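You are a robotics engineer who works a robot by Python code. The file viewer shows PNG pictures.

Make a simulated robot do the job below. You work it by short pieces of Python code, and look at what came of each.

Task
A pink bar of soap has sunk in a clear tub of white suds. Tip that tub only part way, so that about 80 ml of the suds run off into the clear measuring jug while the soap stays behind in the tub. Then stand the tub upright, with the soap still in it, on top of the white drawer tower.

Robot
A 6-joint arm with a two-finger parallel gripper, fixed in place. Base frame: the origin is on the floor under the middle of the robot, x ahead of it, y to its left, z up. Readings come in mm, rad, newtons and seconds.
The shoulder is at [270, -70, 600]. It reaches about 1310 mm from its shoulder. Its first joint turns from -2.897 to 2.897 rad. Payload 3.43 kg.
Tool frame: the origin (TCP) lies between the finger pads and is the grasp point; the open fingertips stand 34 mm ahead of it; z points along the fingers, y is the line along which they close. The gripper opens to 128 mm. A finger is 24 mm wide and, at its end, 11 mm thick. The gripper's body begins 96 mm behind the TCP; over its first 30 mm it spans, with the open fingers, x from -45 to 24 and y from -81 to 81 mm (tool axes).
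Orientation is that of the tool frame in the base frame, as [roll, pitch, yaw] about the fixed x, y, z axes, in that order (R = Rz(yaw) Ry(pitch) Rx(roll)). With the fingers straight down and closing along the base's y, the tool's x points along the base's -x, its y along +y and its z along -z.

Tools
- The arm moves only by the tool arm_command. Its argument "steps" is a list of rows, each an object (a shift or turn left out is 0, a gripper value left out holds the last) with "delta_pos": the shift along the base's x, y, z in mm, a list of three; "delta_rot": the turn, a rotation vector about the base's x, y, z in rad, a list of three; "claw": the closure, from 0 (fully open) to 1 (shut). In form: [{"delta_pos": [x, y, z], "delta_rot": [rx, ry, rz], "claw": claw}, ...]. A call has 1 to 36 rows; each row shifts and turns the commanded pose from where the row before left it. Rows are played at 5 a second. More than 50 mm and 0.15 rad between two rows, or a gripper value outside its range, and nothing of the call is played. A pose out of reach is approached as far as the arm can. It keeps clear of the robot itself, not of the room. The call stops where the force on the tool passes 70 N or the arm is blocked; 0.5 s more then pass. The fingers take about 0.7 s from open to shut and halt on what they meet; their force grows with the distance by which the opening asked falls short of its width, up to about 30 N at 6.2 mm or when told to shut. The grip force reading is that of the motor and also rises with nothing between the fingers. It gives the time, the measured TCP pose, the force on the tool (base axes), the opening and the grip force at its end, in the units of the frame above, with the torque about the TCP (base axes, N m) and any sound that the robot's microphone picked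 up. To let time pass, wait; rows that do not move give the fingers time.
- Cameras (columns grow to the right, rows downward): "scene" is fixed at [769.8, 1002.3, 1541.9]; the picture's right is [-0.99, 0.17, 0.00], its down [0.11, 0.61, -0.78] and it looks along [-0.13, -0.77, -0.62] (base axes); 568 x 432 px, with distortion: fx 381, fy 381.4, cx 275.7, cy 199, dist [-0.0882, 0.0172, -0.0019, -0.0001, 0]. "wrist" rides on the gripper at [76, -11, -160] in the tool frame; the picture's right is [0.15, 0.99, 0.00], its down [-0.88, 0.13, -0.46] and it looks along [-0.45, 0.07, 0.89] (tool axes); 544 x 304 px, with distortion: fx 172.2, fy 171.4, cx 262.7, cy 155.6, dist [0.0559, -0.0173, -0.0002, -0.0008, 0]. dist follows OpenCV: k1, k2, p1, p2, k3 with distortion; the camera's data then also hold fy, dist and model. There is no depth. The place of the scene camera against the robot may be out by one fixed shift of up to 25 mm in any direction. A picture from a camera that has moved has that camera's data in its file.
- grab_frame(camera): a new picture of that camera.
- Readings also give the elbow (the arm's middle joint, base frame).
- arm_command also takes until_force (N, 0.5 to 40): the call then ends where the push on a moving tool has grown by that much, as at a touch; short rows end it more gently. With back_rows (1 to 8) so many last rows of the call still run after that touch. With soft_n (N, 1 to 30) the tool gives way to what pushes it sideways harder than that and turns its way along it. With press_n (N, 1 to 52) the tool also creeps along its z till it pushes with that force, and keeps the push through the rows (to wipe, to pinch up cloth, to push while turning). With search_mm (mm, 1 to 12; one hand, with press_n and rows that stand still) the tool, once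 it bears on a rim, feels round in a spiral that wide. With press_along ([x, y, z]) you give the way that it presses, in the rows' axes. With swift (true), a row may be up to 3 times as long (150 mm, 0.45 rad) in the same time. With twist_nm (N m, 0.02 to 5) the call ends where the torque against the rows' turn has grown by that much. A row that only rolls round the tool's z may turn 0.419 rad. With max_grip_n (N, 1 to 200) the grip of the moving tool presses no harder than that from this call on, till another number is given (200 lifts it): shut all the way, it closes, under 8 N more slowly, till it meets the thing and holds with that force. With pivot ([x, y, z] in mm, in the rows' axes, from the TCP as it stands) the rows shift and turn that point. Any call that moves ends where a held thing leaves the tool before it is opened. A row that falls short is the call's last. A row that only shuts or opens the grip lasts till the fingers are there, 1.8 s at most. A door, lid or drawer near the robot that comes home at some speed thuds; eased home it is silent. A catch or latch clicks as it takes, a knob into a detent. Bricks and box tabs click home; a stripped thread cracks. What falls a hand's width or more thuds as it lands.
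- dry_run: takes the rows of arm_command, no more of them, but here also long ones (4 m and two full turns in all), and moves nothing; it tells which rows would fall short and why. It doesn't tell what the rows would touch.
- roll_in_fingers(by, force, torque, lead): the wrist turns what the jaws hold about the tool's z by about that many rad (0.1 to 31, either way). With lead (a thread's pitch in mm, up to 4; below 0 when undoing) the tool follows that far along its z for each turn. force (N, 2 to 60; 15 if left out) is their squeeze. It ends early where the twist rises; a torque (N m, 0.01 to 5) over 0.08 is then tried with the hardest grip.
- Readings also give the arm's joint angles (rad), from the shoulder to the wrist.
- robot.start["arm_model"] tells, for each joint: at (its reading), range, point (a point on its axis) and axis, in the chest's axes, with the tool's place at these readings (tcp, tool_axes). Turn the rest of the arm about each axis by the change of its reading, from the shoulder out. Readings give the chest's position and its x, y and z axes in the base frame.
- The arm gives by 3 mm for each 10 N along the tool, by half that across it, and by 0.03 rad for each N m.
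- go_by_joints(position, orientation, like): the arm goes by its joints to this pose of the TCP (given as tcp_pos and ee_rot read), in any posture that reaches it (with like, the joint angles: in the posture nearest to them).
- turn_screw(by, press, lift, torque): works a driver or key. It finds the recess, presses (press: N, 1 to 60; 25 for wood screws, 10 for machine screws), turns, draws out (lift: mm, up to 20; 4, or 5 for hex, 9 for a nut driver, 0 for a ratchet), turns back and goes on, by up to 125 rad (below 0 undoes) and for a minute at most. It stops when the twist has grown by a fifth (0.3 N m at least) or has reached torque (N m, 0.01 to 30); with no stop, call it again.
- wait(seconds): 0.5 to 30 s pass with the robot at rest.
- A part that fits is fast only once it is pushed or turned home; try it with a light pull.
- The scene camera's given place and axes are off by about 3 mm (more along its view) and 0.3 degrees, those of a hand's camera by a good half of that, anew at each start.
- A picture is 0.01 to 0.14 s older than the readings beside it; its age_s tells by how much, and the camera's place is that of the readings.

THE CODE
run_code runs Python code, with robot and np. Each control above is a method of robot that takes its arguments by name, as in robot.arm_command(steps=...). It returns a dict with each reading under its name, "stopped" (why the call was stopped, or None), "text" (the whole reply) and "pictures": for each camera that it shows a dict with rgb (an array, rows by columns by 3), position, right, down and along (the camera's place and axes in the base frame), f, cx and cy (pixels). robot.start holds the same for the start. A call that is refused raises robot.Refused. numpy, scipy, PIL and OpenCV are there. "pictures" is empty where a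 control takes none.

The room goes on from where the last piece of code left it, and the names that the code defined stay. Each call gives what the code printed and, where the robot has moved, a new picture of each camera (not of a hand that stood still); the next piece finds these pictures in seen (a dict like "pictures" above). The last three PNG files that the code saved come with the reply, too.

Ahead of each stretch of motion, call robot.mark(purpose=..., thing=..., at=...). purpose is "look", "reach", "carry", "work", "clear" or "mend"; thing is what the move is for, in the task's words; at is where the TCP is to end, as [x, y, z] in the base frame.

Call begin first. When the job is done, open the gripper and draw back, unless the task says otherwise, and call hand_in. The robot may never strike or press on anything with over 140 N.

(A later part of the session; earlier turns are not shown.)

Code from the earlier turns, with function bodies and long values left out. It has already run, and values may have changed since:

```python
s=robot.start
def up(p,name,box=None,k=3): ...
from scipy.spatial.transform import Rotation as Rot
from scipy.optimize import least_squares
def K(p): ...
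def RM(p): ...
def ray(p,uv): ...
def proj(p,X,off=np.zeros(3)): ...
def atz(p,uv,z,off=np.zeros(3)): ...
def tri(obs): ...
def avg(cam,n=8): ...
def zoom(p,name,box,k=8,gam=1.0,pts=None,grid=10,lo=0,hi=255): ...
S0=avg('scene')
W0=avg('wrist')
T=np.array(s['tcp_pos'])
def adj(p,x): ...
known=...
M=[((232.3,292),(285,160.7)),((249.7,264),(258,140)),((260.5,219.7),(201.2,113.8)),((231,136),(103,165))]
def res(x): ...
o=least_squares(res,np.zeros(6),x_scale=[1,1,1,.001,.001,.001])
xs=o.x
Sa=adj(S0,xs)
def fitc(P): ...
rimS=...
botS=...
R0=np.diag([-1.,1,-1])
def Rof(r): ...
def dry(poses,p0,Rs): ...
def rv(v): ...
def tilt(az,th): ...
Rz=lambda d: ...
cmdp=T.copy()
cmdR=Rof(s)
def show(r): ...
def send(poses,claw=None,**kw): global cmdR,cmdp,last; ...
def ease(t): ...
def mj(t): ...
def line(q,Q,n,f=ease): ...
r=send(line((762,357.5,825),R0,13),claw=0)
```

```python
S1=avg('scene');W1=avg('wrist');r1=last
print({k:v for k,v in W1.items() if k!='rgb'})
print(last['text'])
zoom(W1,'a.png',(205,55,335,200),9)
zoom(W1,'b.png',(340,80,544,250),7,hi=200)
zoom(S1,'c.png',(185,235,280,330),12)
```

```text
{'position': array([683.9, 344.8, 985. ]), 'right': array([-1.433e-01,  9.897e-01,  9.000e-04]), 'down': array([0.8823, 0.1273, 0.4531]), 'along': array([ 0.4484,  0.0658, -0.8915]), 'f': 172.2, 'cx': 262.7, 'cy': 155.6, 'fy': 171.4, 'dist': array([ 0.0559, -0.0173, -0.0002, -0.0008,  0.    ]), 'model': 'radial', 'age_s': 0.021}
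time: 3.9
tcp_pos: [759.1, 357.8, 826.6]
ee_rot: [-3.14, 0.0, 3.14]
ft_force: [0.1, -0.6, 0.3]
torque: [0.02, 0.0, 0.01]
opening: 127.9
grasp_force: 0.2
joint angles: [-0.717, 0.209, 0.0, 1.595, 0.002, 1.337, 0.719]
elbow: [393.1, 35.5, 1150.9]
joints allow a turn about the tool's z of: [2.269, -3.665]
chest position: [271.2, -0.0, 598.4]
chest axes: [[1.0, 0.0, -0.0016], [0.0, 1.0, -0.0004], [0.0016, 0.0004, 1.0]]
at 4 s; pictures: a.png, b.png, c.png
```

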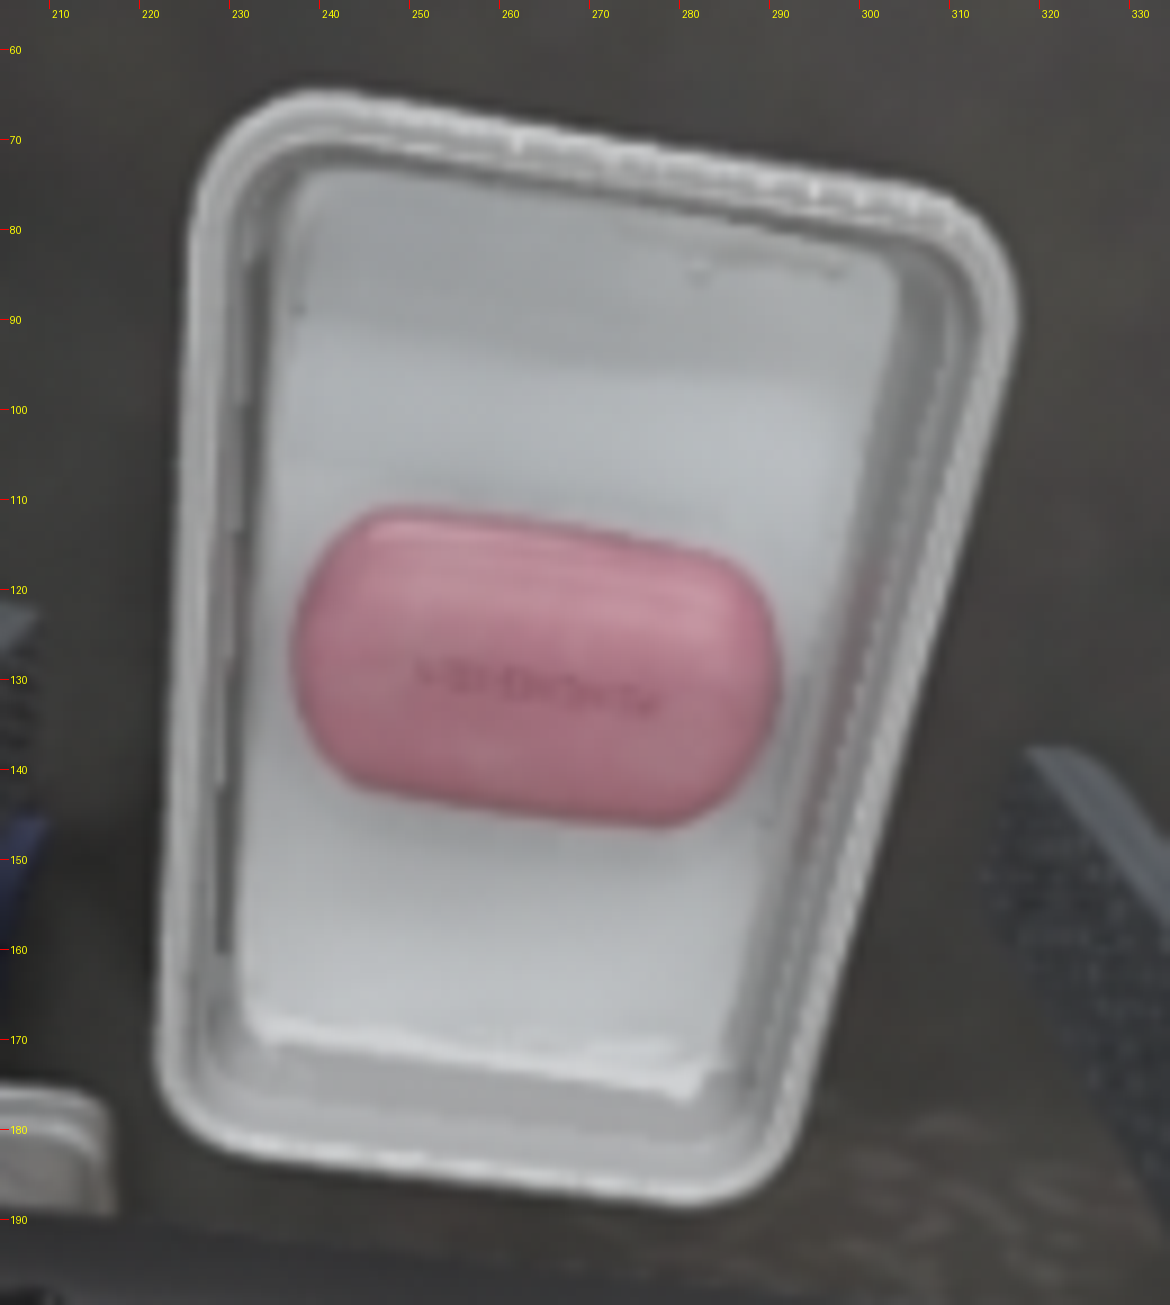

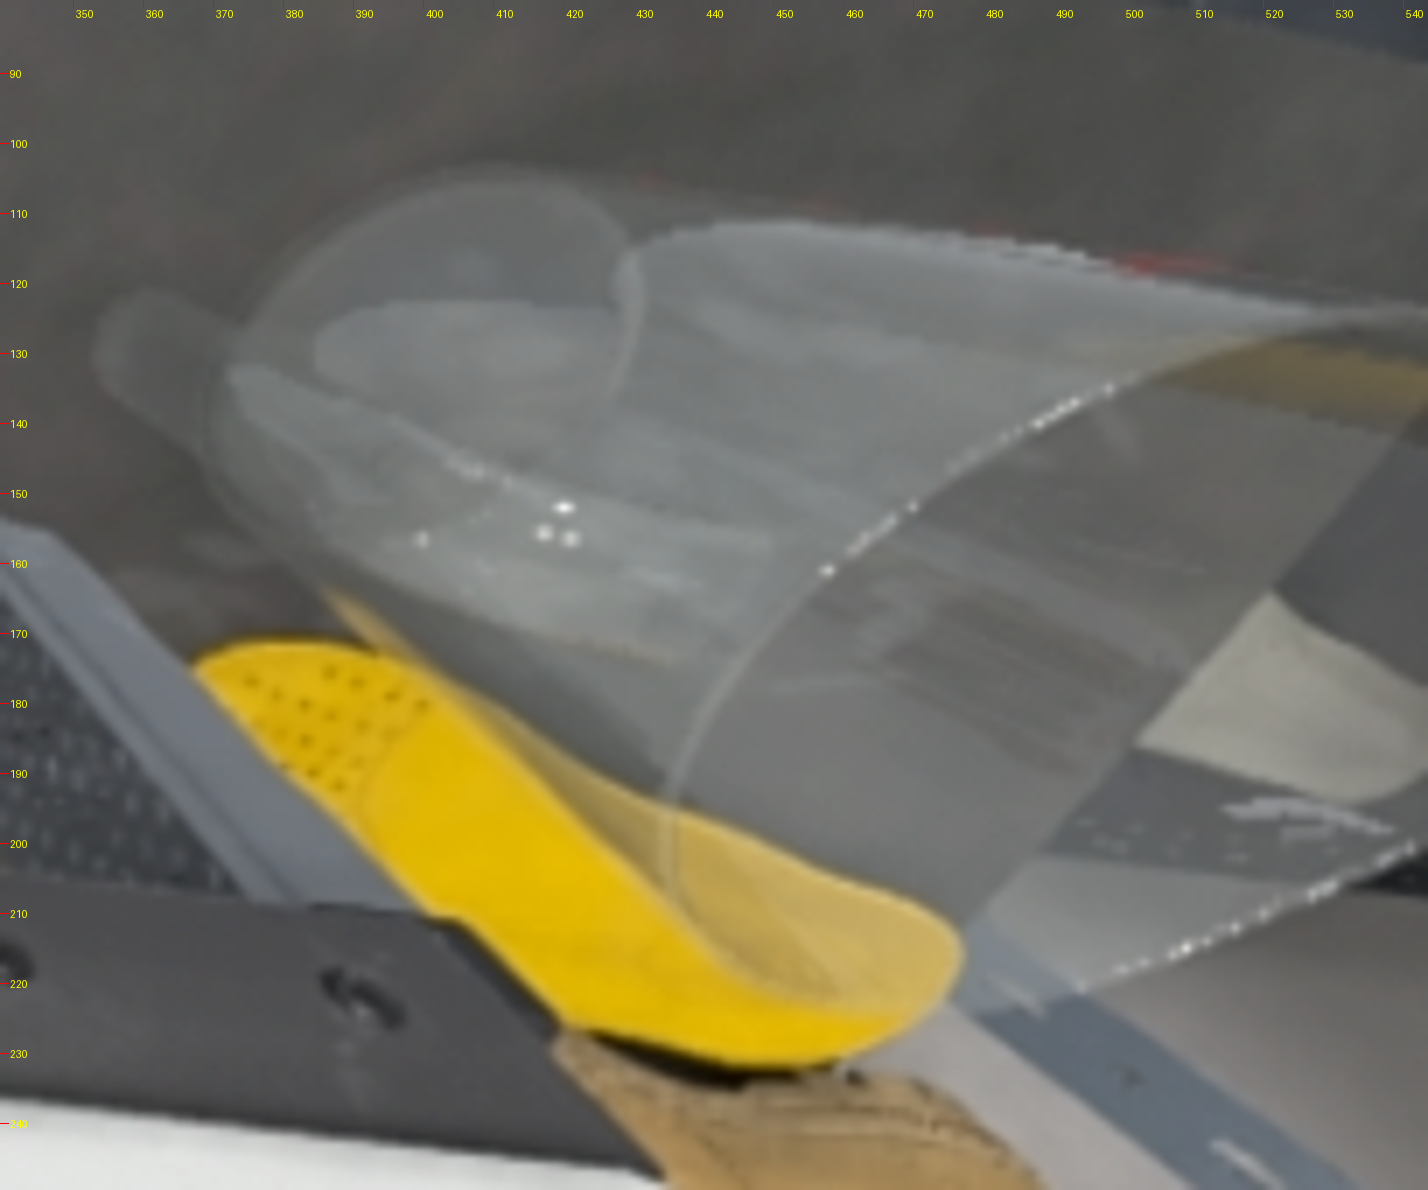

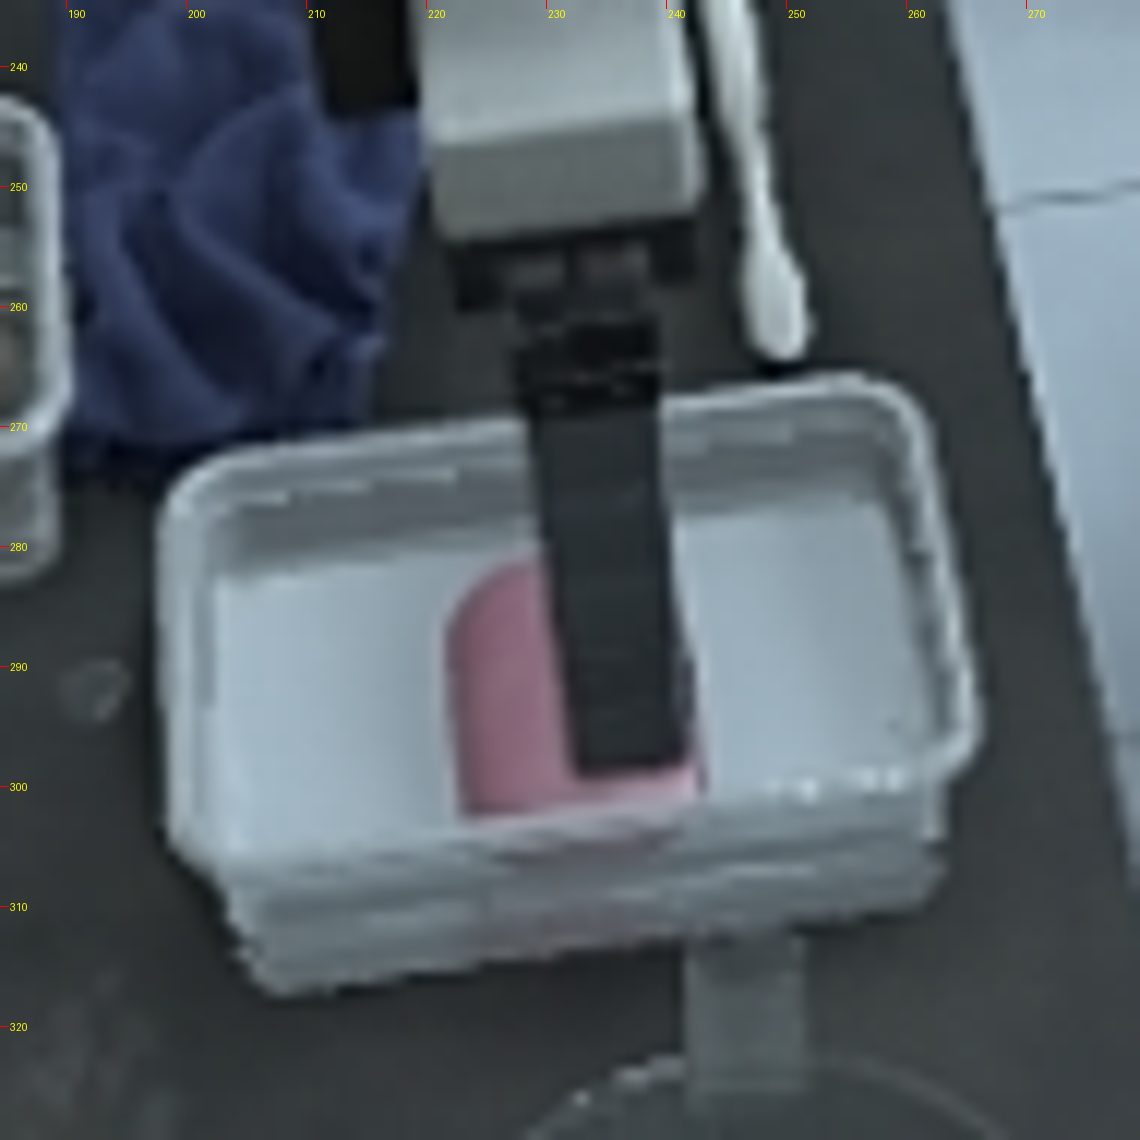

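```python
T1=np.array(r1['tcp_pos'])
def z2p(box,k,pts): return [(box[0]+x/k-.5,box[1]+y/k-.5) for x,y in pts]
known+= [(T1+[12,75,-34],(232.4,299.2)),(T1+[-12,75,-34],(241.8,298.1))]
bx=(205,55)
rimW1=z2p(bx,9,[(189,260),(181,400),(174,600),(164,850),(155,1050),(260,1161),(450,1184),(660,1207),(815,1085),(870,880),(940,640),(1010,370),(900,178),(700,146),(520,116),(360,91),(225,135),(993,228),(770,1178),(180,1122)])
liqW1=z2p(bx,9,[(278,250),(268,420),(256,650),(246,850),(240,980),(400,177),(600,207),(820,245),(890,330),(860,470),(828,620),(765,870),(733,1010)])
rimS0=z2p((185,255),12,[(260,204),(450,178),(650,152),(820,131),(157,320),(161,450),(166,570),(936,220),(960,340),(980,450)])
liqS0=z2p((185,255),12,[(260,344),(400,322),(680,280),(800,262),(217,400),(221,550),(895,320),(920,440)])
rimW0=z2p((250,125),12,[(200,630),(232,480),(262,310),(280,714),(400,729),(490,740),(592,650),(635,500),(680,330)])
jugW1=z2p((340,80),7,[(1110,389),(1040,422),(913,506),(826,570),(740,660),(680,780),(665,860),(1082,987),(1186,948),(1330,886),(1410,850)])
def sd(P,c,yaw,a,b,r):
    d=(np.array(P)[:,:2]-c)@np.array([[np.cos(yaw),-np.sin(yaw)],[np.sin(yaw),np.cos(yaw)]])
    q=np.abs(d)-[a-r,b-r]; return np.linalg.norm(np.maximum(q,0),axis=1)+np.minimum(q.max(1),0)-r
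M3=[((232.3,292),(285,160.7),(264.5,131)),((249.7,264),(258,140),(198,77.5))]
def res(x,det=False):
    q=adj(S0,x[:6]);w0=adj(W0,x[6:12]);w1=adj(W1,x[6:12])
    r=[x[:3]/13,x[3:6]/0.004,x[6:9]/1.5,x[9:12]/.0025]
    for X,uv in known: r.append((proj(q,X)[0]-uv)/0.6)
    for X,uv in[(T1+[-12,64,-34],(318.5,137.5)),(T1+[-12,-64,-34],(209,122))]: r.append((proj(w1,X)[0]-uv)/0.8)
    for a,b in M[2:]:
        X,_=tri([(q,a),(w0,b)]); r+= [(proj(q,X)[0]-a)/0.7,(proj(w0,X)[0]-b)/0.7]
    for a,b,c in M3:
        X,_=tri([(q,a),(w0,b),(w1,c)]); r+= [(proj(q,X)[0]-a)/0.7,(proj(w0,X)[0]-b)/0.7,(proj(w1,X)[0]-c)/1]
        if det: print(X)
    c=x[12:14];yaw,a,b,rr,z=x[14:19];la,lb,lz=x[19:22];jc=x[22:24];jr,jz=x[24:26]
    r.append(sd([atz(w1,u,z) for u in rimW1],c,yaw,a,b,rr)/.6)
    r.append(sd([atz(q,u,z) for u in rimS0],c,yaw,a,b,rr)/1.2)
    r.append(sd([atz(w0,u,z) for u in rimW0],c,yaw,a,b,rr)/1.8)
    r.append(sd([atz(w1,u,lz) for u in liqW1],c,yaw,la,lb,8)/.8)
    r.append(sd([atz(q,u,lz) for u in liqS0],c,yaw,la,lb,8)/1.2)
    r.append((np.linalg.norm(np.array([atz(q,u,jz) for u in rimS])[:,:2]-jc,axis=1)-jr)/1)
    r.append((np.linalg.norm(np.array([atz(w1,u,jz) for u in jugW1])[:,:2]-jc,axis=1)-jr)/1)
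    if det:
        for k in r[-7:]: print(k.round(1))
    return np.concatenate(r)
x0=np.r_[xs,np.zeros(6),767,357,0,86,59,18,755,76,50,722,748,590,59,843]
sc=np.ones(26);sc[[3,4,5,9,10,11,14]]=.001
o=least_squares(res,x0,x_scale=sc);X=o.x;np.set_printoptions(suppress=True,linewidth=150)
print(X.round(4),o.cost);res(X,True)
Sa=adj(S0,X[:6]);W0a=adj(W0,X[6:12]);W1a=adj(W1,X[6:12])
for a,b in M: print(tri([(Sa,a),(W0a,b)]))
print('bot',fitc([atz(Sa,uv,703) for uv in botS]))
```

```text
[ -7.9677   1.6     12.1749   0.0053  -0.0028   0.0012  -0.7682   0.4484   1.5987  -0.0006  -0.0013   0.0024 770.729  360.2318   0.0064  87.0733
  57.9642  20.7392 755.3697  76.9445  49.3285 719.2284 750.8577 594.5802  59.7748 840.7559] 44.352895084831296
[769.8369746  360.55402558 726.4085915 ]
[710.81627797 252.98336797 707.03479004]
[-1.4 -0.6 -0.5 -0.3 -0.  -0.5  0.2 -0.1  0.2  0.1  1.1 -0.  -0.2  0.   0.3  0.1 -0.4  0.4 -0.3  0.3]
[ 0.3  0.5  0.4 -0.  -0.4 -0.3 -0.4  0.6  0.6  0.2]
[ 1.5  0.8  1.1 -0.1  0.1  0.1  0.1  0.  -0.6]
[ 0.9  0.9  0.5 -0.1 -0.5 -0.7 -0.4 -1.2 -1.1 -0.4  0.4 -0.4 -0.1]
[-1.2 -0.4  0.5  0.9  0.7  1.2  0.6  1.1]
[-0.1  0.5  0.3 -0.3 -1.1 -1.2 -0.3  0.3 -0.4 -0.4 -0.  -0.9]
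[-0.4  0.  -0.4  0.7  1.2  0.5  1.2 -2.1 -3.1  0.4  5.5]
(array([769.52139923, 360.14124135, 725.97330026]), [0.1, 0.1])
(array([710.74916301, 252.35039923, 707.12261875]), [0.2, 0.2])
(array([650.58833163,  52.4313447 , 695.71615043]), [0.2, 0.2])
(array([720.05980156, -71.03761186, 952.19584573]), [1.4, 1.4])
bot (array([751.7, 596.9,  48.4]), np.float64(1.06))
at 4 s; pictures: none, as the robot has not moved
```

```python
for w in (W1,W1a):
    print([atz(w,u,T1[2]-34).round(1) for u in[(318.5,137.5),(209,122)]])
    print([atz(w,rimW1[i],755.4).round(1) for i in(1,2,3,9,10)])
zoom(W1,'a.png',(185,105,345,175),8,hi=150)
```

```text
[array([747.4, 420.9, 792.6]), array([747. , 292.7, 792.6])]
[array([726. , 302.2, 755.4]), array([755. , 302.3, 755.4]), array([796.9, 302.4, 755.4]), array([785.8, 417.2, 755.4]), array([744.6, 417.7, 755.4])]
[array([747.2, 422.1, 792.6]), array([747.1, 292.8, 792.6])]
[array([725.9, 302.3, 755.4]), array([755.2, 302.5, 755.4]), array([797.4, 302.6, 755.4]), array([785.9, 418.3, 755.4]), array([744.4, 418.7, 755.4])]
at 4 s; pictures: a.png
```

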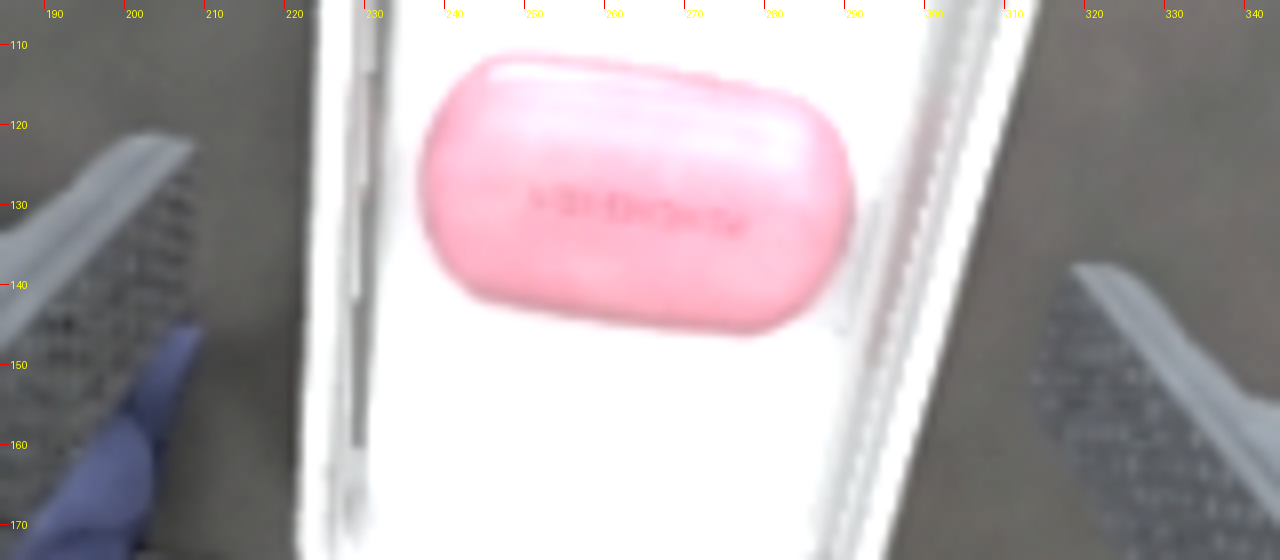

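```python
cmdp=np.array(last['tcp_pos'])
robot.mark(purpose='reach',thing='clear tub of suds',at=[765,360.5,750])
p0=cmdp.copy();g=np.array([765,360.5,750.]);n=8
poses=[]
for i in range(1,n+1):
    t=i/n; p=p0+(g-p0)*np.array([ease(min(1,t*2.5))]*2+[ease(t)]); poses.append((p,R0))
r=send(poses+[poses[-1]]*2,claw=0)
W2=avg('wrist',4);r2=r
zoom(W2,'a.png',(170,40,370,240),6)
```

```text
{'stopped': None, 'time': 6.0, 'tcp_pos': [767.3, 357.1, 749.4], 'ee_rot': [-3.14, 0.0, 3.14], 'ft_force': [0.0, -0.5, -0.5], 'mean force': [0.0, -0.31, -0.36], 'torque': [0.01, 0.02, 0.03], 'opening': 127.9, 'grasp_force': 0.1, 'joint angles': [-0.71, 0.251, 0.0, 1.702, 0.0, 1.189, 0.712], 'elbow': [412.9, 50.3, 1142.3], "joints allow a turn about the tool's z of": [2.269, -3.665]}
at 6 s; pictures: scene, wrist, a.png
```

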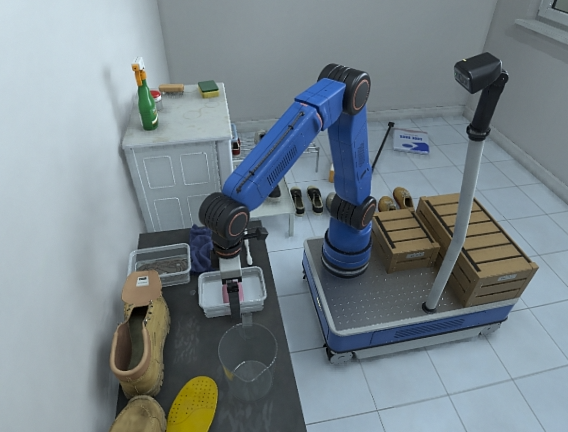

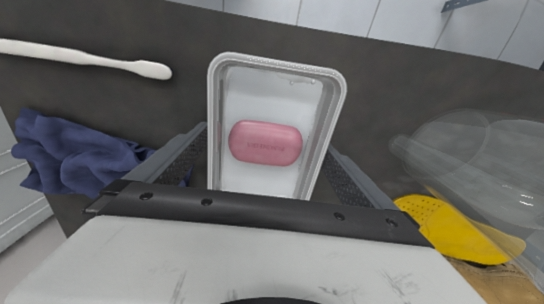

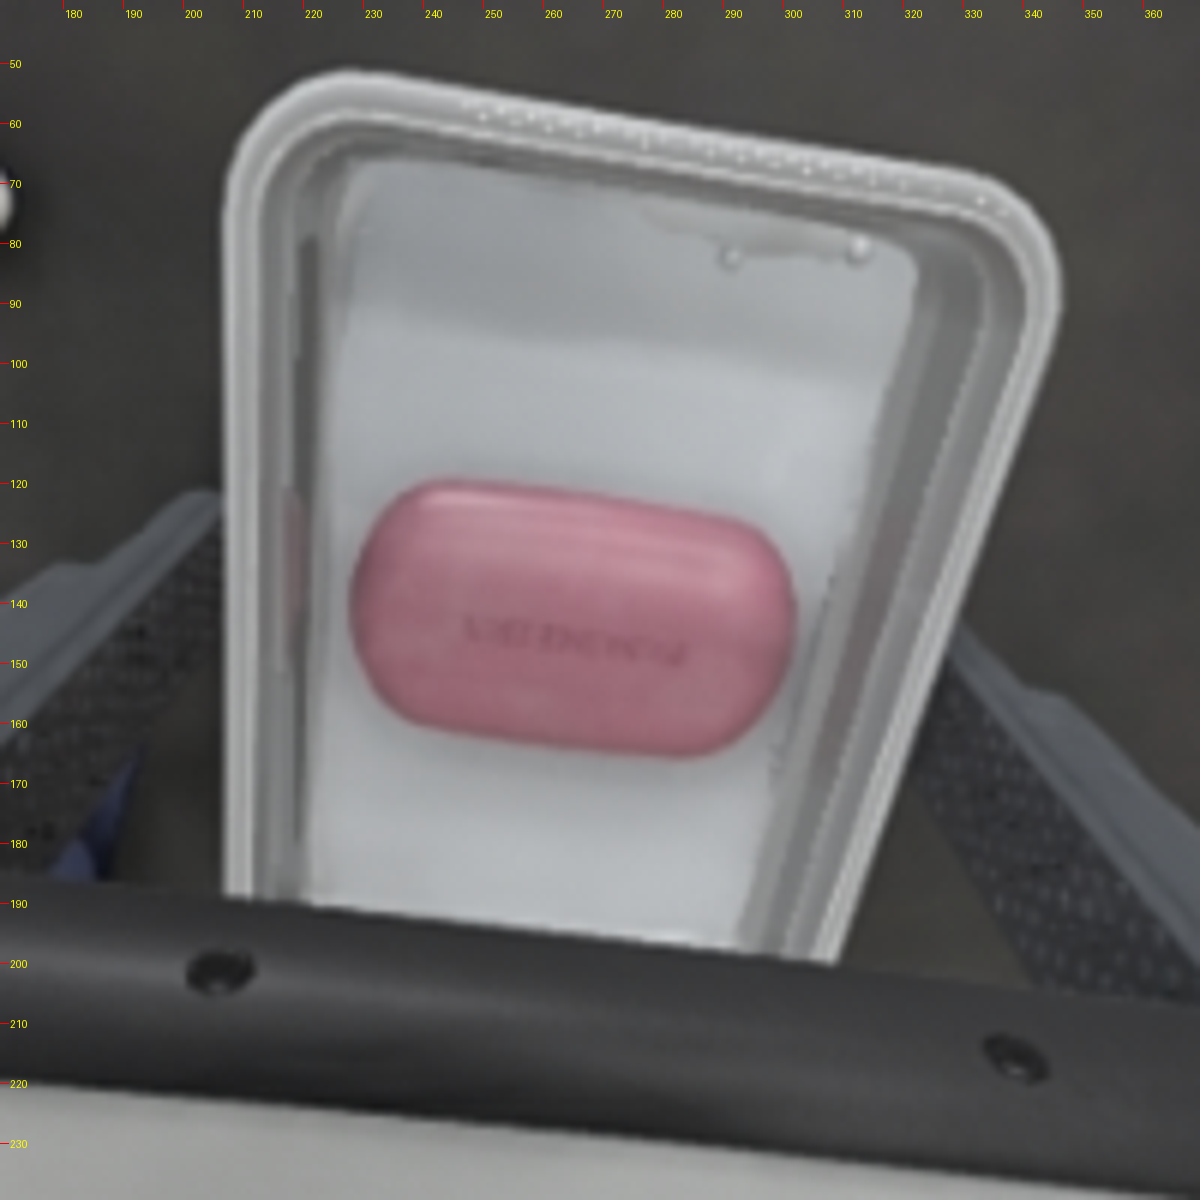

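```python
W2a=adj(W2,X[6:12])
rimW2=z2p((170,40),6,[(222,250),(222,500),(222,880),(400,75),(650,119),(950,170),(1045,365),(960,615),(845,945)])
inW2=z2p((170,40),6,[(258,250),(256,500),(252,880),(400,113),(650,156),(950,205),(1010,365),(930,615),(818,945)])
liqW2=z2p((170,40),6,[(328,250),(318,500),(310,880),(420,160),(650,198),(850,232),(900,340),(826,615),(742,920)])
print(np.array([atz(W2a,u,755.4)[:2] for u in rimW2]).round(1).tolist())
print(np.array([atz(W2a,u,755.4)[:2] for u in inW2]).round(1).tolist())
print(np.array([atz(W2a,u,719.2)[:2] for u in liqW2]).round(1).tolist())
print(tri([(W1a,(264.5,131)),(W2a,(264,146.3)),(Sa,(232.3,292))]))
print('soap',np.array([atz(W2a,u,720)[:2] for u in z2p((170,40),6,[(349,600),(797,620),(580,492),(560,748)])]).round(1).tolist())
r=send([(cmdp+[-1,2,0],R0)]*8,claw=1,max_grip_n=25)
W3=avg('wrist',4);r3=r
zoom(W3,'a.png',(170,40,370,240),6)
```

```text
[[707.7, 303.2], [742.8, 303.0], [815.0, 303.2], [683.9, 325.5], [683.8, 357.6], [683.9, 397.6], [705.6, 418.9], [744.4, 419.7], [812.9, 420.0]]
[[707.0, 308.0], [742.0, 308.0], [814.2, 308.6], [688.0, 325.8], [687.9, 358.4], [687.9, 398.9], [706.3, 414.0], [745.0, 415.0], [813.7, 415.0]]
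[[709.0, 310.4], [752.3, 310.3], [841.4, 312.4], [693.4, 324.5], [693.2, 362.3], [693.4, 396.1], [708.6, 409.5], [760.8, 410.8], [838.2, 411.8]]
(array([770.08834465, 360.76185184, 727.31913029]), [0.3, 0.5, 0.5])
soap [[771.3, 317.3], [762.4, 405.2], [743.1, 358.6], [798.4, 363.2]]
{'stopped': None, 'time': 7.7, 'tcp_pos': [766.0, 360.2, 750.3], 'ee_rot': [-3.139, -0.002, 3.14], 'ft_force': [0.3, 0.5, 2.5], 'mean force': [0.32, 0.28, 0.45], 'torque': [-0.06, 0.11, 0.03], 'opening': 109.5, 'grasp_force': 23.4, 'joint angles': [-0.714, 0.251, 0.0, 1.7, 0.002, 1.192, 0.714], 'elbow': [412.9, 52.8, 1141.0], "joints allow a turn about the tool's z of": [2.269, -3.665]}
at 8 s; pictures: scene, wrist, a.png
```

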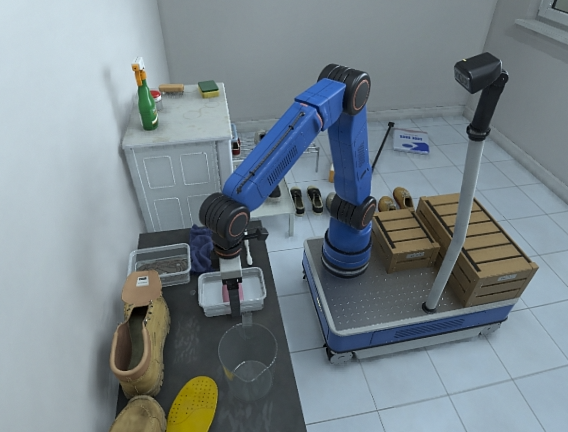

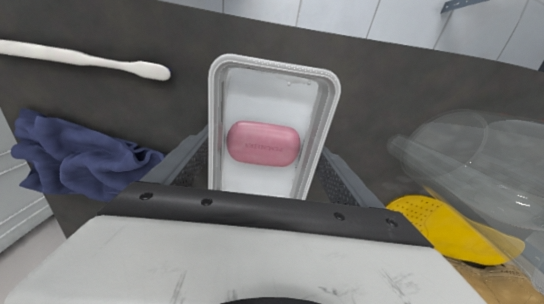

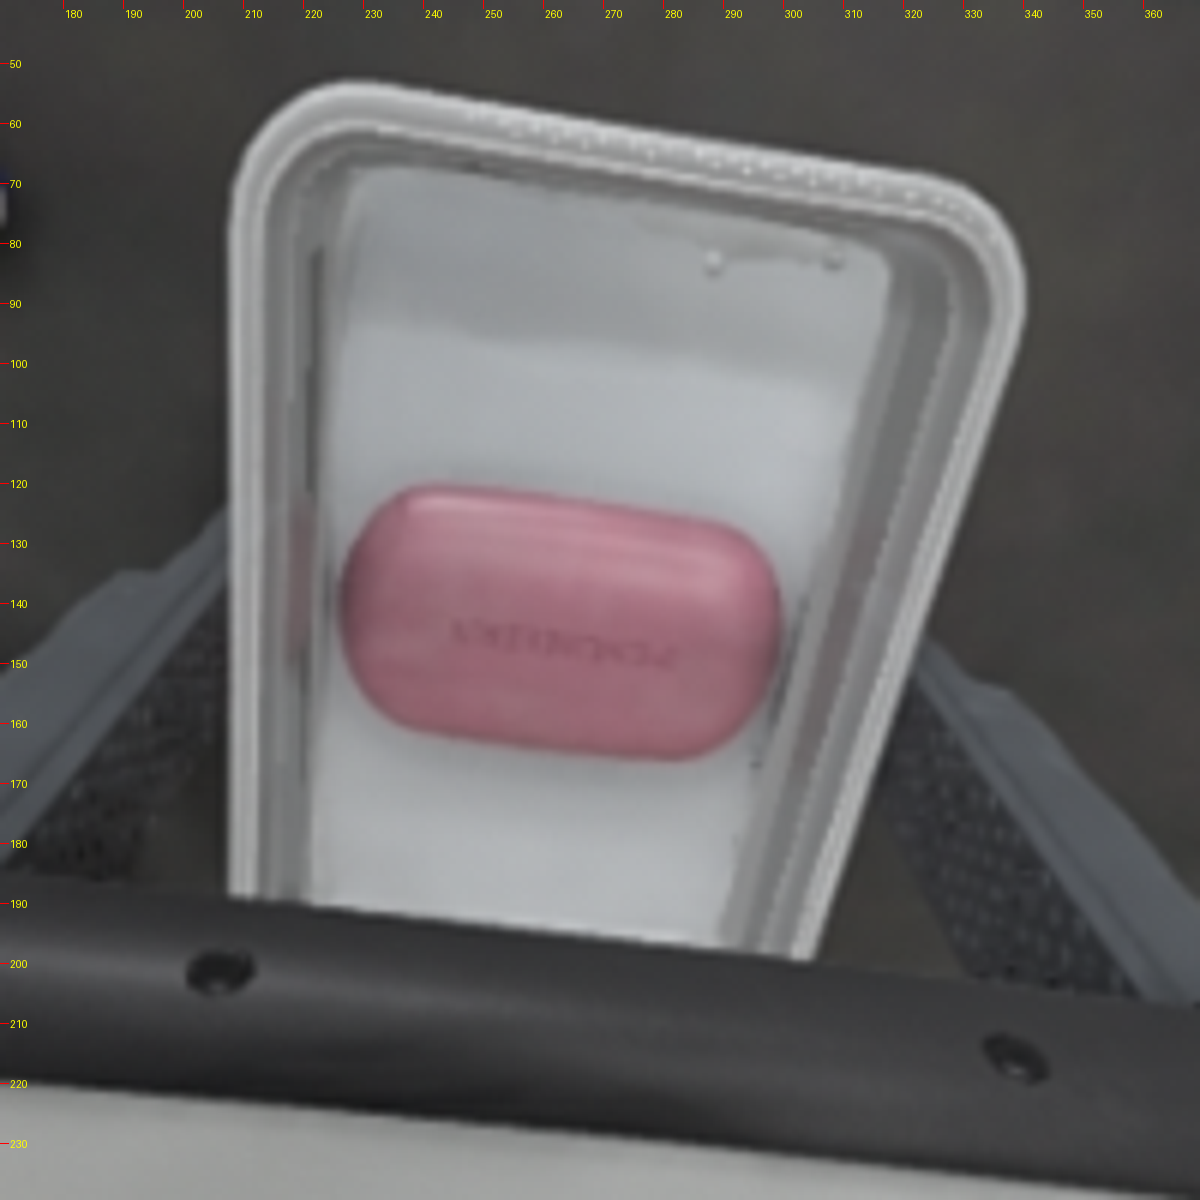

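```python
Tg=np.array(r3['tcp_pos'])
C=np.array([770.7-Tg[0],0,755.4-Tg[2]])  # rim centre from TCP, upright axes
gx,gy,gz=np.meshgrid(np.arange(-84,84.1,1.),np.arange(-54,54.1,1.),np.arange(-55,0,1.)+0.0,indexing='ij')
G=np.c_[gx.ravel(),gy.ravel(),gz.ravel()+0.5]
def half(z): return np.interp(z,[-55,-51,-36,-10,-9,0],[72,75.5,77.2,80,81.5,82.6]),np.interp(z,[-55,-51,-36,-10,-9,0],[45,48.5,50,51.7,53,53.5])*0.955
a_,b_=half(G[:,2]);q=np.abs(G[:,:2])-np.c_[a_-14,b_-14]
G=G[np.linalg.norm(np.maximum(q,0),axis=1)+np.minimum(q.max(1),0)-14<0]
def rr(a,b,r,z,n=10,m=20):
    P=[]
    for k,(sx,sy) in enumerate([(1,1),(-1,1),(-1,-1),(1,-1)]):
        for t in np.linspace(k*np.pi/2,(k+1)*np.pi/2,n): P.append([sx*(a-r)+r*np.cos(t),sy*(b-r)+r*np.sin(t),z])
    P=np.array(P);Q=[P]
    for k in range(4): Q.append(np.linspace(P[k*n+n-1],P[(k*n+n)%(4*n)],m))
    return np.vstack(Q)
rimI=rr(82.6,51,16,0)
def soapmask(cx): return (np.abs((G[:,0]-cx)/27.5)**3+np.abs(G[:,1]/44)**3)**(4/3)+np.abs((G[:,2]+41.5)/13.5)**4<1
sm0,sm1=soapmask(0),soapmask(-48)
print('V level',(G[:,2]<-36.2).sum()/1e3,'less soap',((G[:,2]<-36.2)&~sm0).sum()/1e3,'soap',sm0.sum()/1e3)
AZ=158
outer=np.vstack([rr(half(z)[0]+2,half(z)[1]+2,15,z) for z in np.arange(-51,0,5)]+[rr(76,49,14,-58),rr(87,56,20,0)]+[rr(76*k,49*k,10*k,-58) for k in(.9,.8,.7,.6,.5)])+C
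outer=np.vstack([outer]+[[dx,dy,-34] for dx in(-12,0,12) for dy in(-66,-55,55,66)])
JC=np.array([751,594.6]);JZ=841
t=np.linspace(0,2*np.pi,120);jug=np.vstack([np.c_[JC[0]+60*np.cos(t),JC[1]+60*np.sin(t),JZ+0*t]]+[[x,y,838] for x in(732,744,756) for y in range(500,536,5)])
LIP=C+[-85.7,41.8,0]
from scipy.spatial import cKDTree
jt=cKDTree(jug)
def pose(th,lip): Q=tilt(AZ,th);return np.array(lip)-Q@LIP,Q@R0
def lipat(th): return np.array([755,593,np.interp(th,[0,15,25,35,45,55],[912,907,899,890,879,868])])
def vol(Q):
    h=G@Q[2];m=h<(rimI@Q[2]).min();return round(m.sum()/1e3),round((m&~sm0).sum()/1e3),round((m&~sm1).sum()/1e3)
for th in list(range(10,46,2))+[50]:
    p,R=pose(th,lipat(th));Q=tilt(AZ,th);O=outer@Q.T+p
    print(th,vol(Q),p.round(0),'clear',jt.query(O)[0].min().round(1),'minz',O[:,2].min().round(0),'maxx',O[:,0].max().round(0))
```

```text
V level 265.237 less soap 191.26 soap 101.103
10 (568, 467, 467) [836. 551. 919.] clear 15.4 minz 853.0 maxx 925.0
12 (519, 418, 418) [835. 552. 922.] clear 15.9 minz 853.0 maxx 925.0
14 (469, 368, 368) [835. 552. 924.] clear 16.5 minz 854.0 maxx 926.0
16 (419, 321, 318) [834. 552. 926.] clear 16.6 minz 853.0 maxx 926.0
18 (370, 278, 268) [833. 552. 928.] clear 16.3 minz 853.0 maxx 926.0
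20 (322, 241, 221) [833. 553. 929.] clear 15.9 minz 852.0 maxx 927.0
22 (281, 213, 180) [832. 553. 931.] clear 15.7 minz 852.0 maxx 927.0
24 (247, 193, 147) [831. 553. 932.] clear 15.3 minz 851.0 maxx 926.0
26 (218, 177, 120) [830. 554. 933.] clear 15.0 minz 851.0 maxx 926.0
28 (193, 164, 98) [828. 554. 934.] clear 14.5 minz 850.0 maxx 925.0
30 (171, 152, 81) [827. 555. 935.] clear 14.0 minz 850.0 maxx 925.0
32 (151, 140, 67) [826. 555. 936.] clear 13.4 minz 849.0 maxx 924.0
34 (134, 128, 56) [824. 556. 937.] clear 12.9 minz 849.0 maxx 923.0
36 (119, 116, 48) [823. 557. 938.] clear 12.2 minz 848.0 maxx 921.0
38 (106, 105, 42) [821. 557. 939.] clear 11.3 minz 847.0 maxx 920.0
40 (93, 93, 36) [819. 558. 939.] clear 10.3 minz 847.0 maxx 918.0
42 (82, 82, 32) [818. 559. 939.] clear 9.3 minz 846.0 maxx 916.0
44 (72, 72, 29) [816. 559. 939.] clear 8.2 minz 846.0 maxx 914.0
50 (48, 48, 20) [810. 562. 940.] clear 5.3 minz 844.0 maxx 908.0
at 8 s; pictures: none, as the robot has not moved
```

```python
from scipy.special import comb
def bez(P,n,f=ease):
    P=np.array(P,float);k=len(P)-1;u=np.linspace(0,1,400)
    B=sum(comb(k,i)*(u**i*(1-u)**(k-i))[:,None]*P[i] for i in range(k+1))
    L=np.r_[0,np.cumsum(np.linalg.norm(np.diff(B,axis=0),axis=1))];L/=L[-1]
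    ss=[f(i/n) for i in range(1,n+1)]
    return [np.array([np.interp(s_,L,B[:,j]) for j in range(3)]) for s_ in ss]
pe,Re=pose(14,lipat(14));n=22
pts=bez([cmdp,cmdp+[0,0,150],[770,365,950],[810,470,935],pe],n)
poses=[(p,tilt(AZ,14*ease(np.clip(((i+1)/n-.45)/.55,0,1)))@R0) for i,p in enumerate(pts)]
cl=[jt.query(outer@(R@R0).T+p)[0].min().round(0) for p,R in poses];print(np.array(cl))
assert min(cl)>14
robot.mark(purpose='carry',thing='clear tub of suds',at=pe.round(0).tolist())
r=send(poses)
w=robot.wait(seconds=3);show(w)
log=[(14,w)]
W4=avg('wrist',4);S4=avg('scene',8)
zoom(W4,'a.png',(170,0,400,220),5)
zoom(S4,'b.png',(150,230,310,410),6)
```

```text
[115. 111. 105.  97.  89.  83.  80.  70.  63.  60.  59.  51.  41.  37.  34.  28.  25.  22.  20.  18.  17.  17.]
{'stopped': None, 'time': 12.6, 'tcp_pos': [836.1, 551.0, 926.0], 'ee_rot': [-3.057, 0.224, -3.13], 'ft_force': [0.3, -0.2, -3.6], 'torque': [0.0, -0.02, -0.01], 'opening': 109.4, 'grasp_force': 22.6, 'joint angles': [-0.901, 0.557, 0.0, 0.88, -0.229, 1.628, 0.876], 'elbow': [485.1, 195.9, 1064.7], "joints allow a turn about the tool's z of": [2.094, -3.84]}
{'stopped': None, 'time': 15.7, 'tcp_pos': [836.1, 551.0, 926.0], 'ee_rot': [-3.055, 0.221, -3.129], 'ft_force': [-0.8, 0.1, -3.7], 'mean force': [-0.07, 0.03, -3.39], 'torque': [-0.01, -0.05, -0.01], 'opening': 109.4, 'grasp_force': 23.1, 'joint angles': [-0.901, 0.557, 0.0, 0.88, -0.227, 1.628, 0.876], 'elbow': [485.1, 195.9, 1064.7]}
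at 18 s; pictures: scene, wrist, a.png, b.png
```

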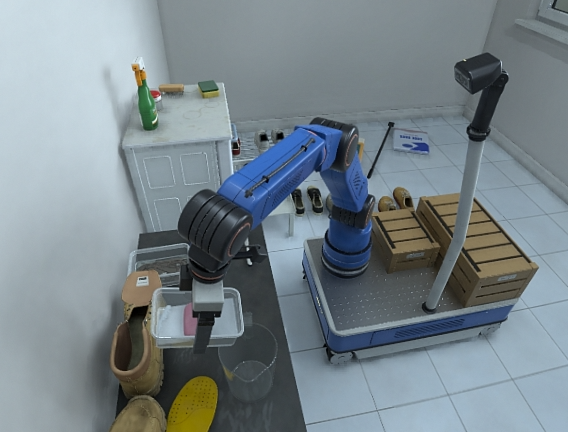

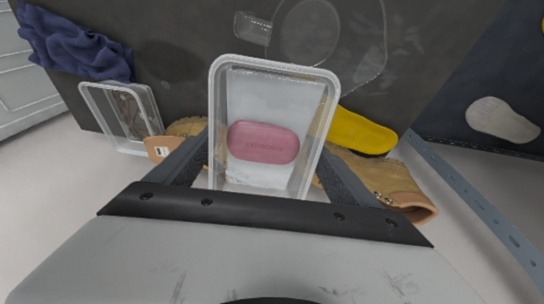

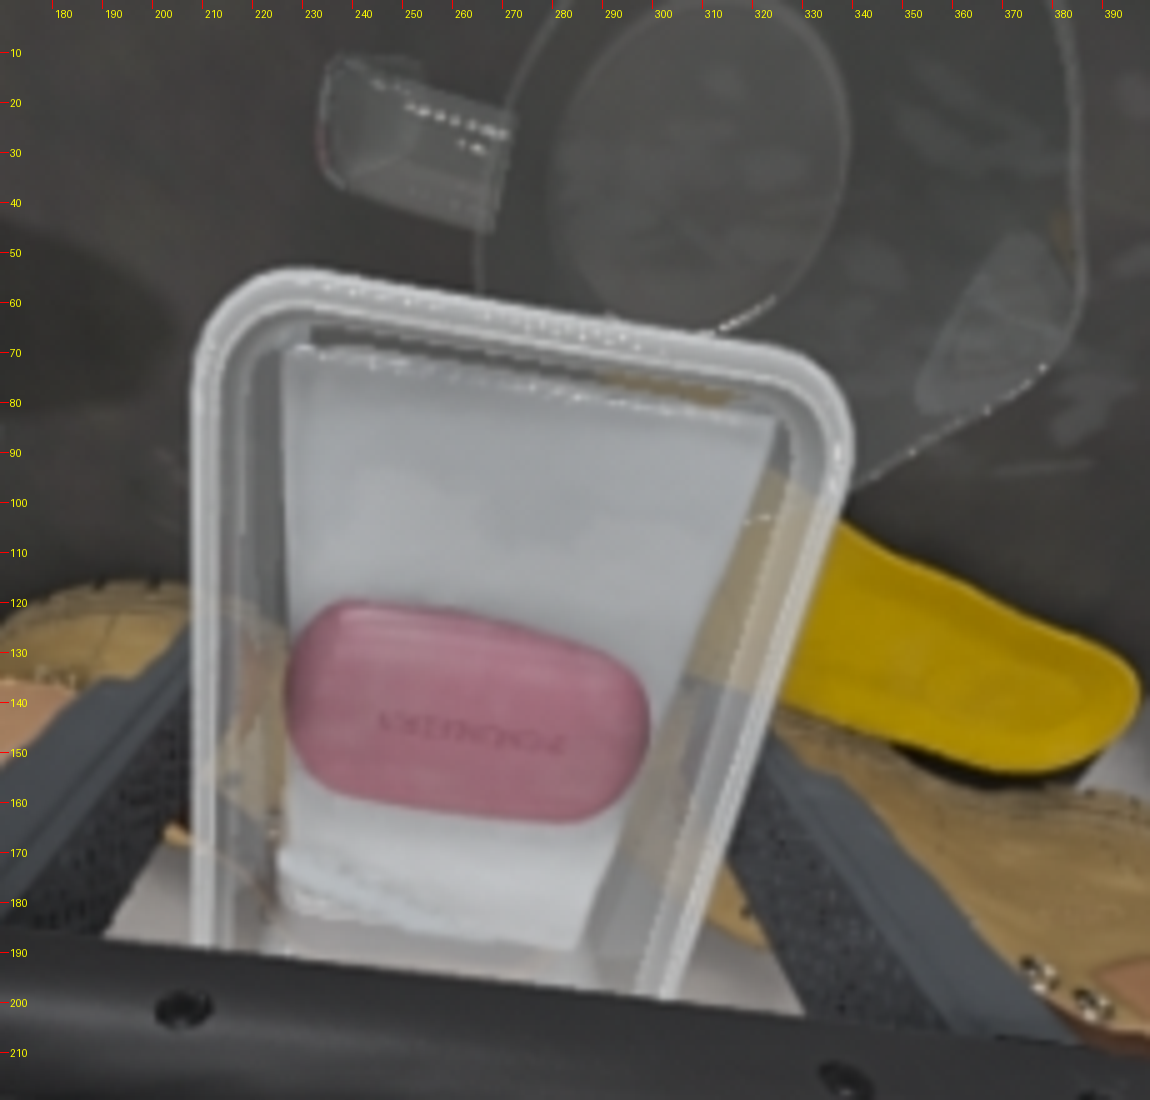

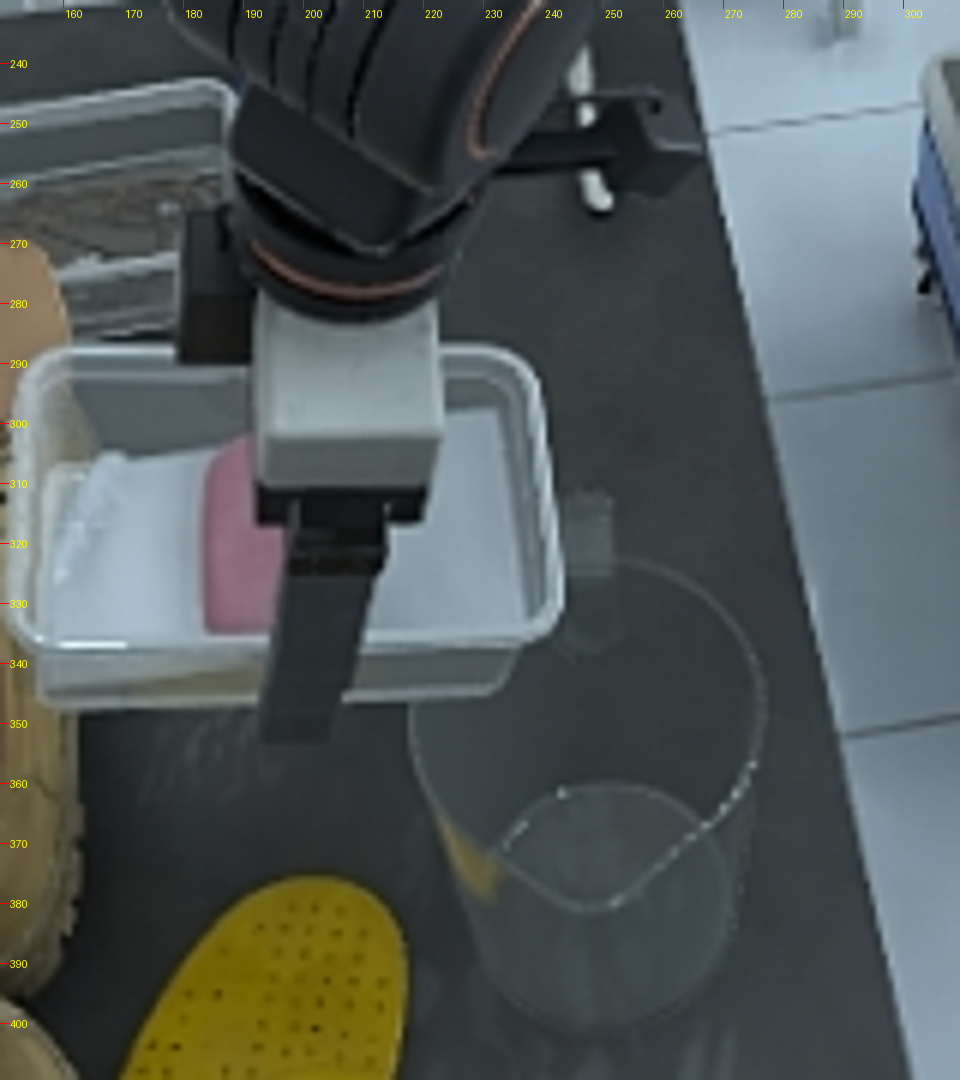

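```python
def wadj(p,r):
    Q=Rof(r)@R0; return adj(p,np.r_[Q@X[6:9],Q@X[9:12]])
W4a=wadj(W4,w)
jr4=z2p((170,0),5,[(550,10),(513,90),(479,240),(480,285),(770,517),(860,482)])
jb4=z2p((170,0),5,[(549,200),(570,110),(640,25),(800,20),(847,140),(825,230),(772,300),(722,328),(580,290)])
print([atz(W4a,u,841)[:2].round(0).tolist() for u in jr4],fitc([atz(W4a,u,841) for u in jr4[:5]]))
print(fitc([atz(W4a,u,701) for u in jb4]),fitc([atz(Sa,u,701) for u in botS]))
Q=Rof(w)@R0;print('lip',np.array(w['tcp_pos'])+Q@LIP)
for i in range(2):
    w=robot.wait(seconds=2);print(w['time'],w['mean force'],w['torque']);log.append((14,w))
```

```text
[[720.0, 541.0], [732.0, 536.0], [758.0, 533.0], [766.0, 535.0], [806.0, 617.0], [794.0, 635.0]] (array([750.6, 593.1,  60.1]), np.float64(0.22))
(array([751.5, 591.1,  47.2]), np.float64(0.77)) (array([751.6, 596. ,  48.5]), np.float64(1.06))
lip [756.22505316 592.08190081 909.67455073]
23.9 [0.03, 0.01, -3.49] [-0.02, 0.0, -0.03]
26.0 [0.15, 0.04, -3.42] [-0.02, -0.03, -0.02]
at 26 s; pictures: scene, wrist
```

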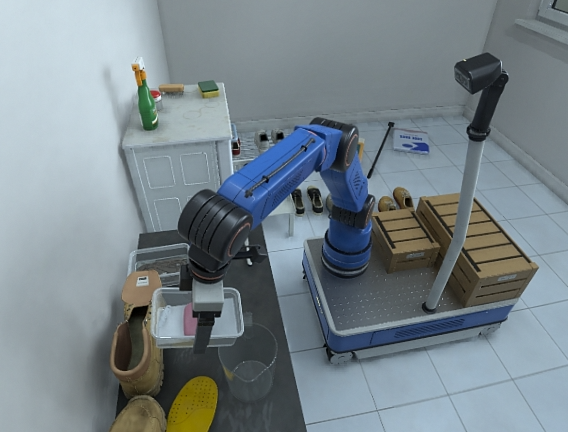

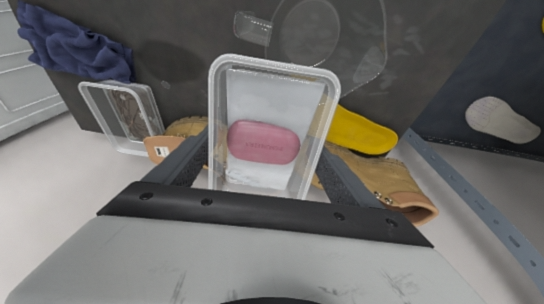

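```python
TH=14
def tipto(th,n,wt=3):
    global TH,w,Wn,Sn
    r=send([pose(a,lipat(a)) for a in [TH+(th-TH)*ease(i/n) for i in range(1,n+1)]]);TH=th
    if 'scene' in r['pictures']: zoom(r['pictures']['scene'],'c.png',(150,260,310,410),6)
    w=robot.wait(seconds=wt);log.append((th,w));Q=Rof(w)@R0
    print(w['time'],'F',w['mean force'],w['torque'],'tilt',np.degrees(np.arccos(Q[2,2])).round(2),vol(Q),'lip',(np.array(w['tcp_pos'])+Q@LIP).round(0))
    Wn=avg('wrist',1);Sn=avg('scene',2)
    zoom(Wn,'a.png',(170,0,400,220),5);zoom(Sn,'b.png',(150,260,310,410),6)
robot.mark(purpose='work',thing='clear tub of suds',at=pose(30,lipat(30))[0].round(0).tolist())
tipto(23.5,14)
```

```text
{'stopped': None, 'time': 29.3, 'tcp_pos': [833.4, 552.0, 931.0], 'ee_rot': [-2.985, 0.374, -3.108], 'ft_force': [0.5, 0.4, -3.0], 'torque': [0.02, -0.04, -0.01], 'opening': 109.4, 'grasp_force': 23.1, 'joint angles': [-0.951, 0.525, 0.0, 0.944, -0.391, 1.566, 0.929], 'elbow': [460.3, 196.4, 1073.7], "joints allow a turn about the tool's z of": [1.92, -3.84]}
32.4 F [-0.08, 0.09, -3.34] [0.05, -0.01, 0.02] tilt 23.17 (261, 201, 160) lip [757. 592. 900.]
at 33 s; pictures: scene, wrist, a.png, b.png
```

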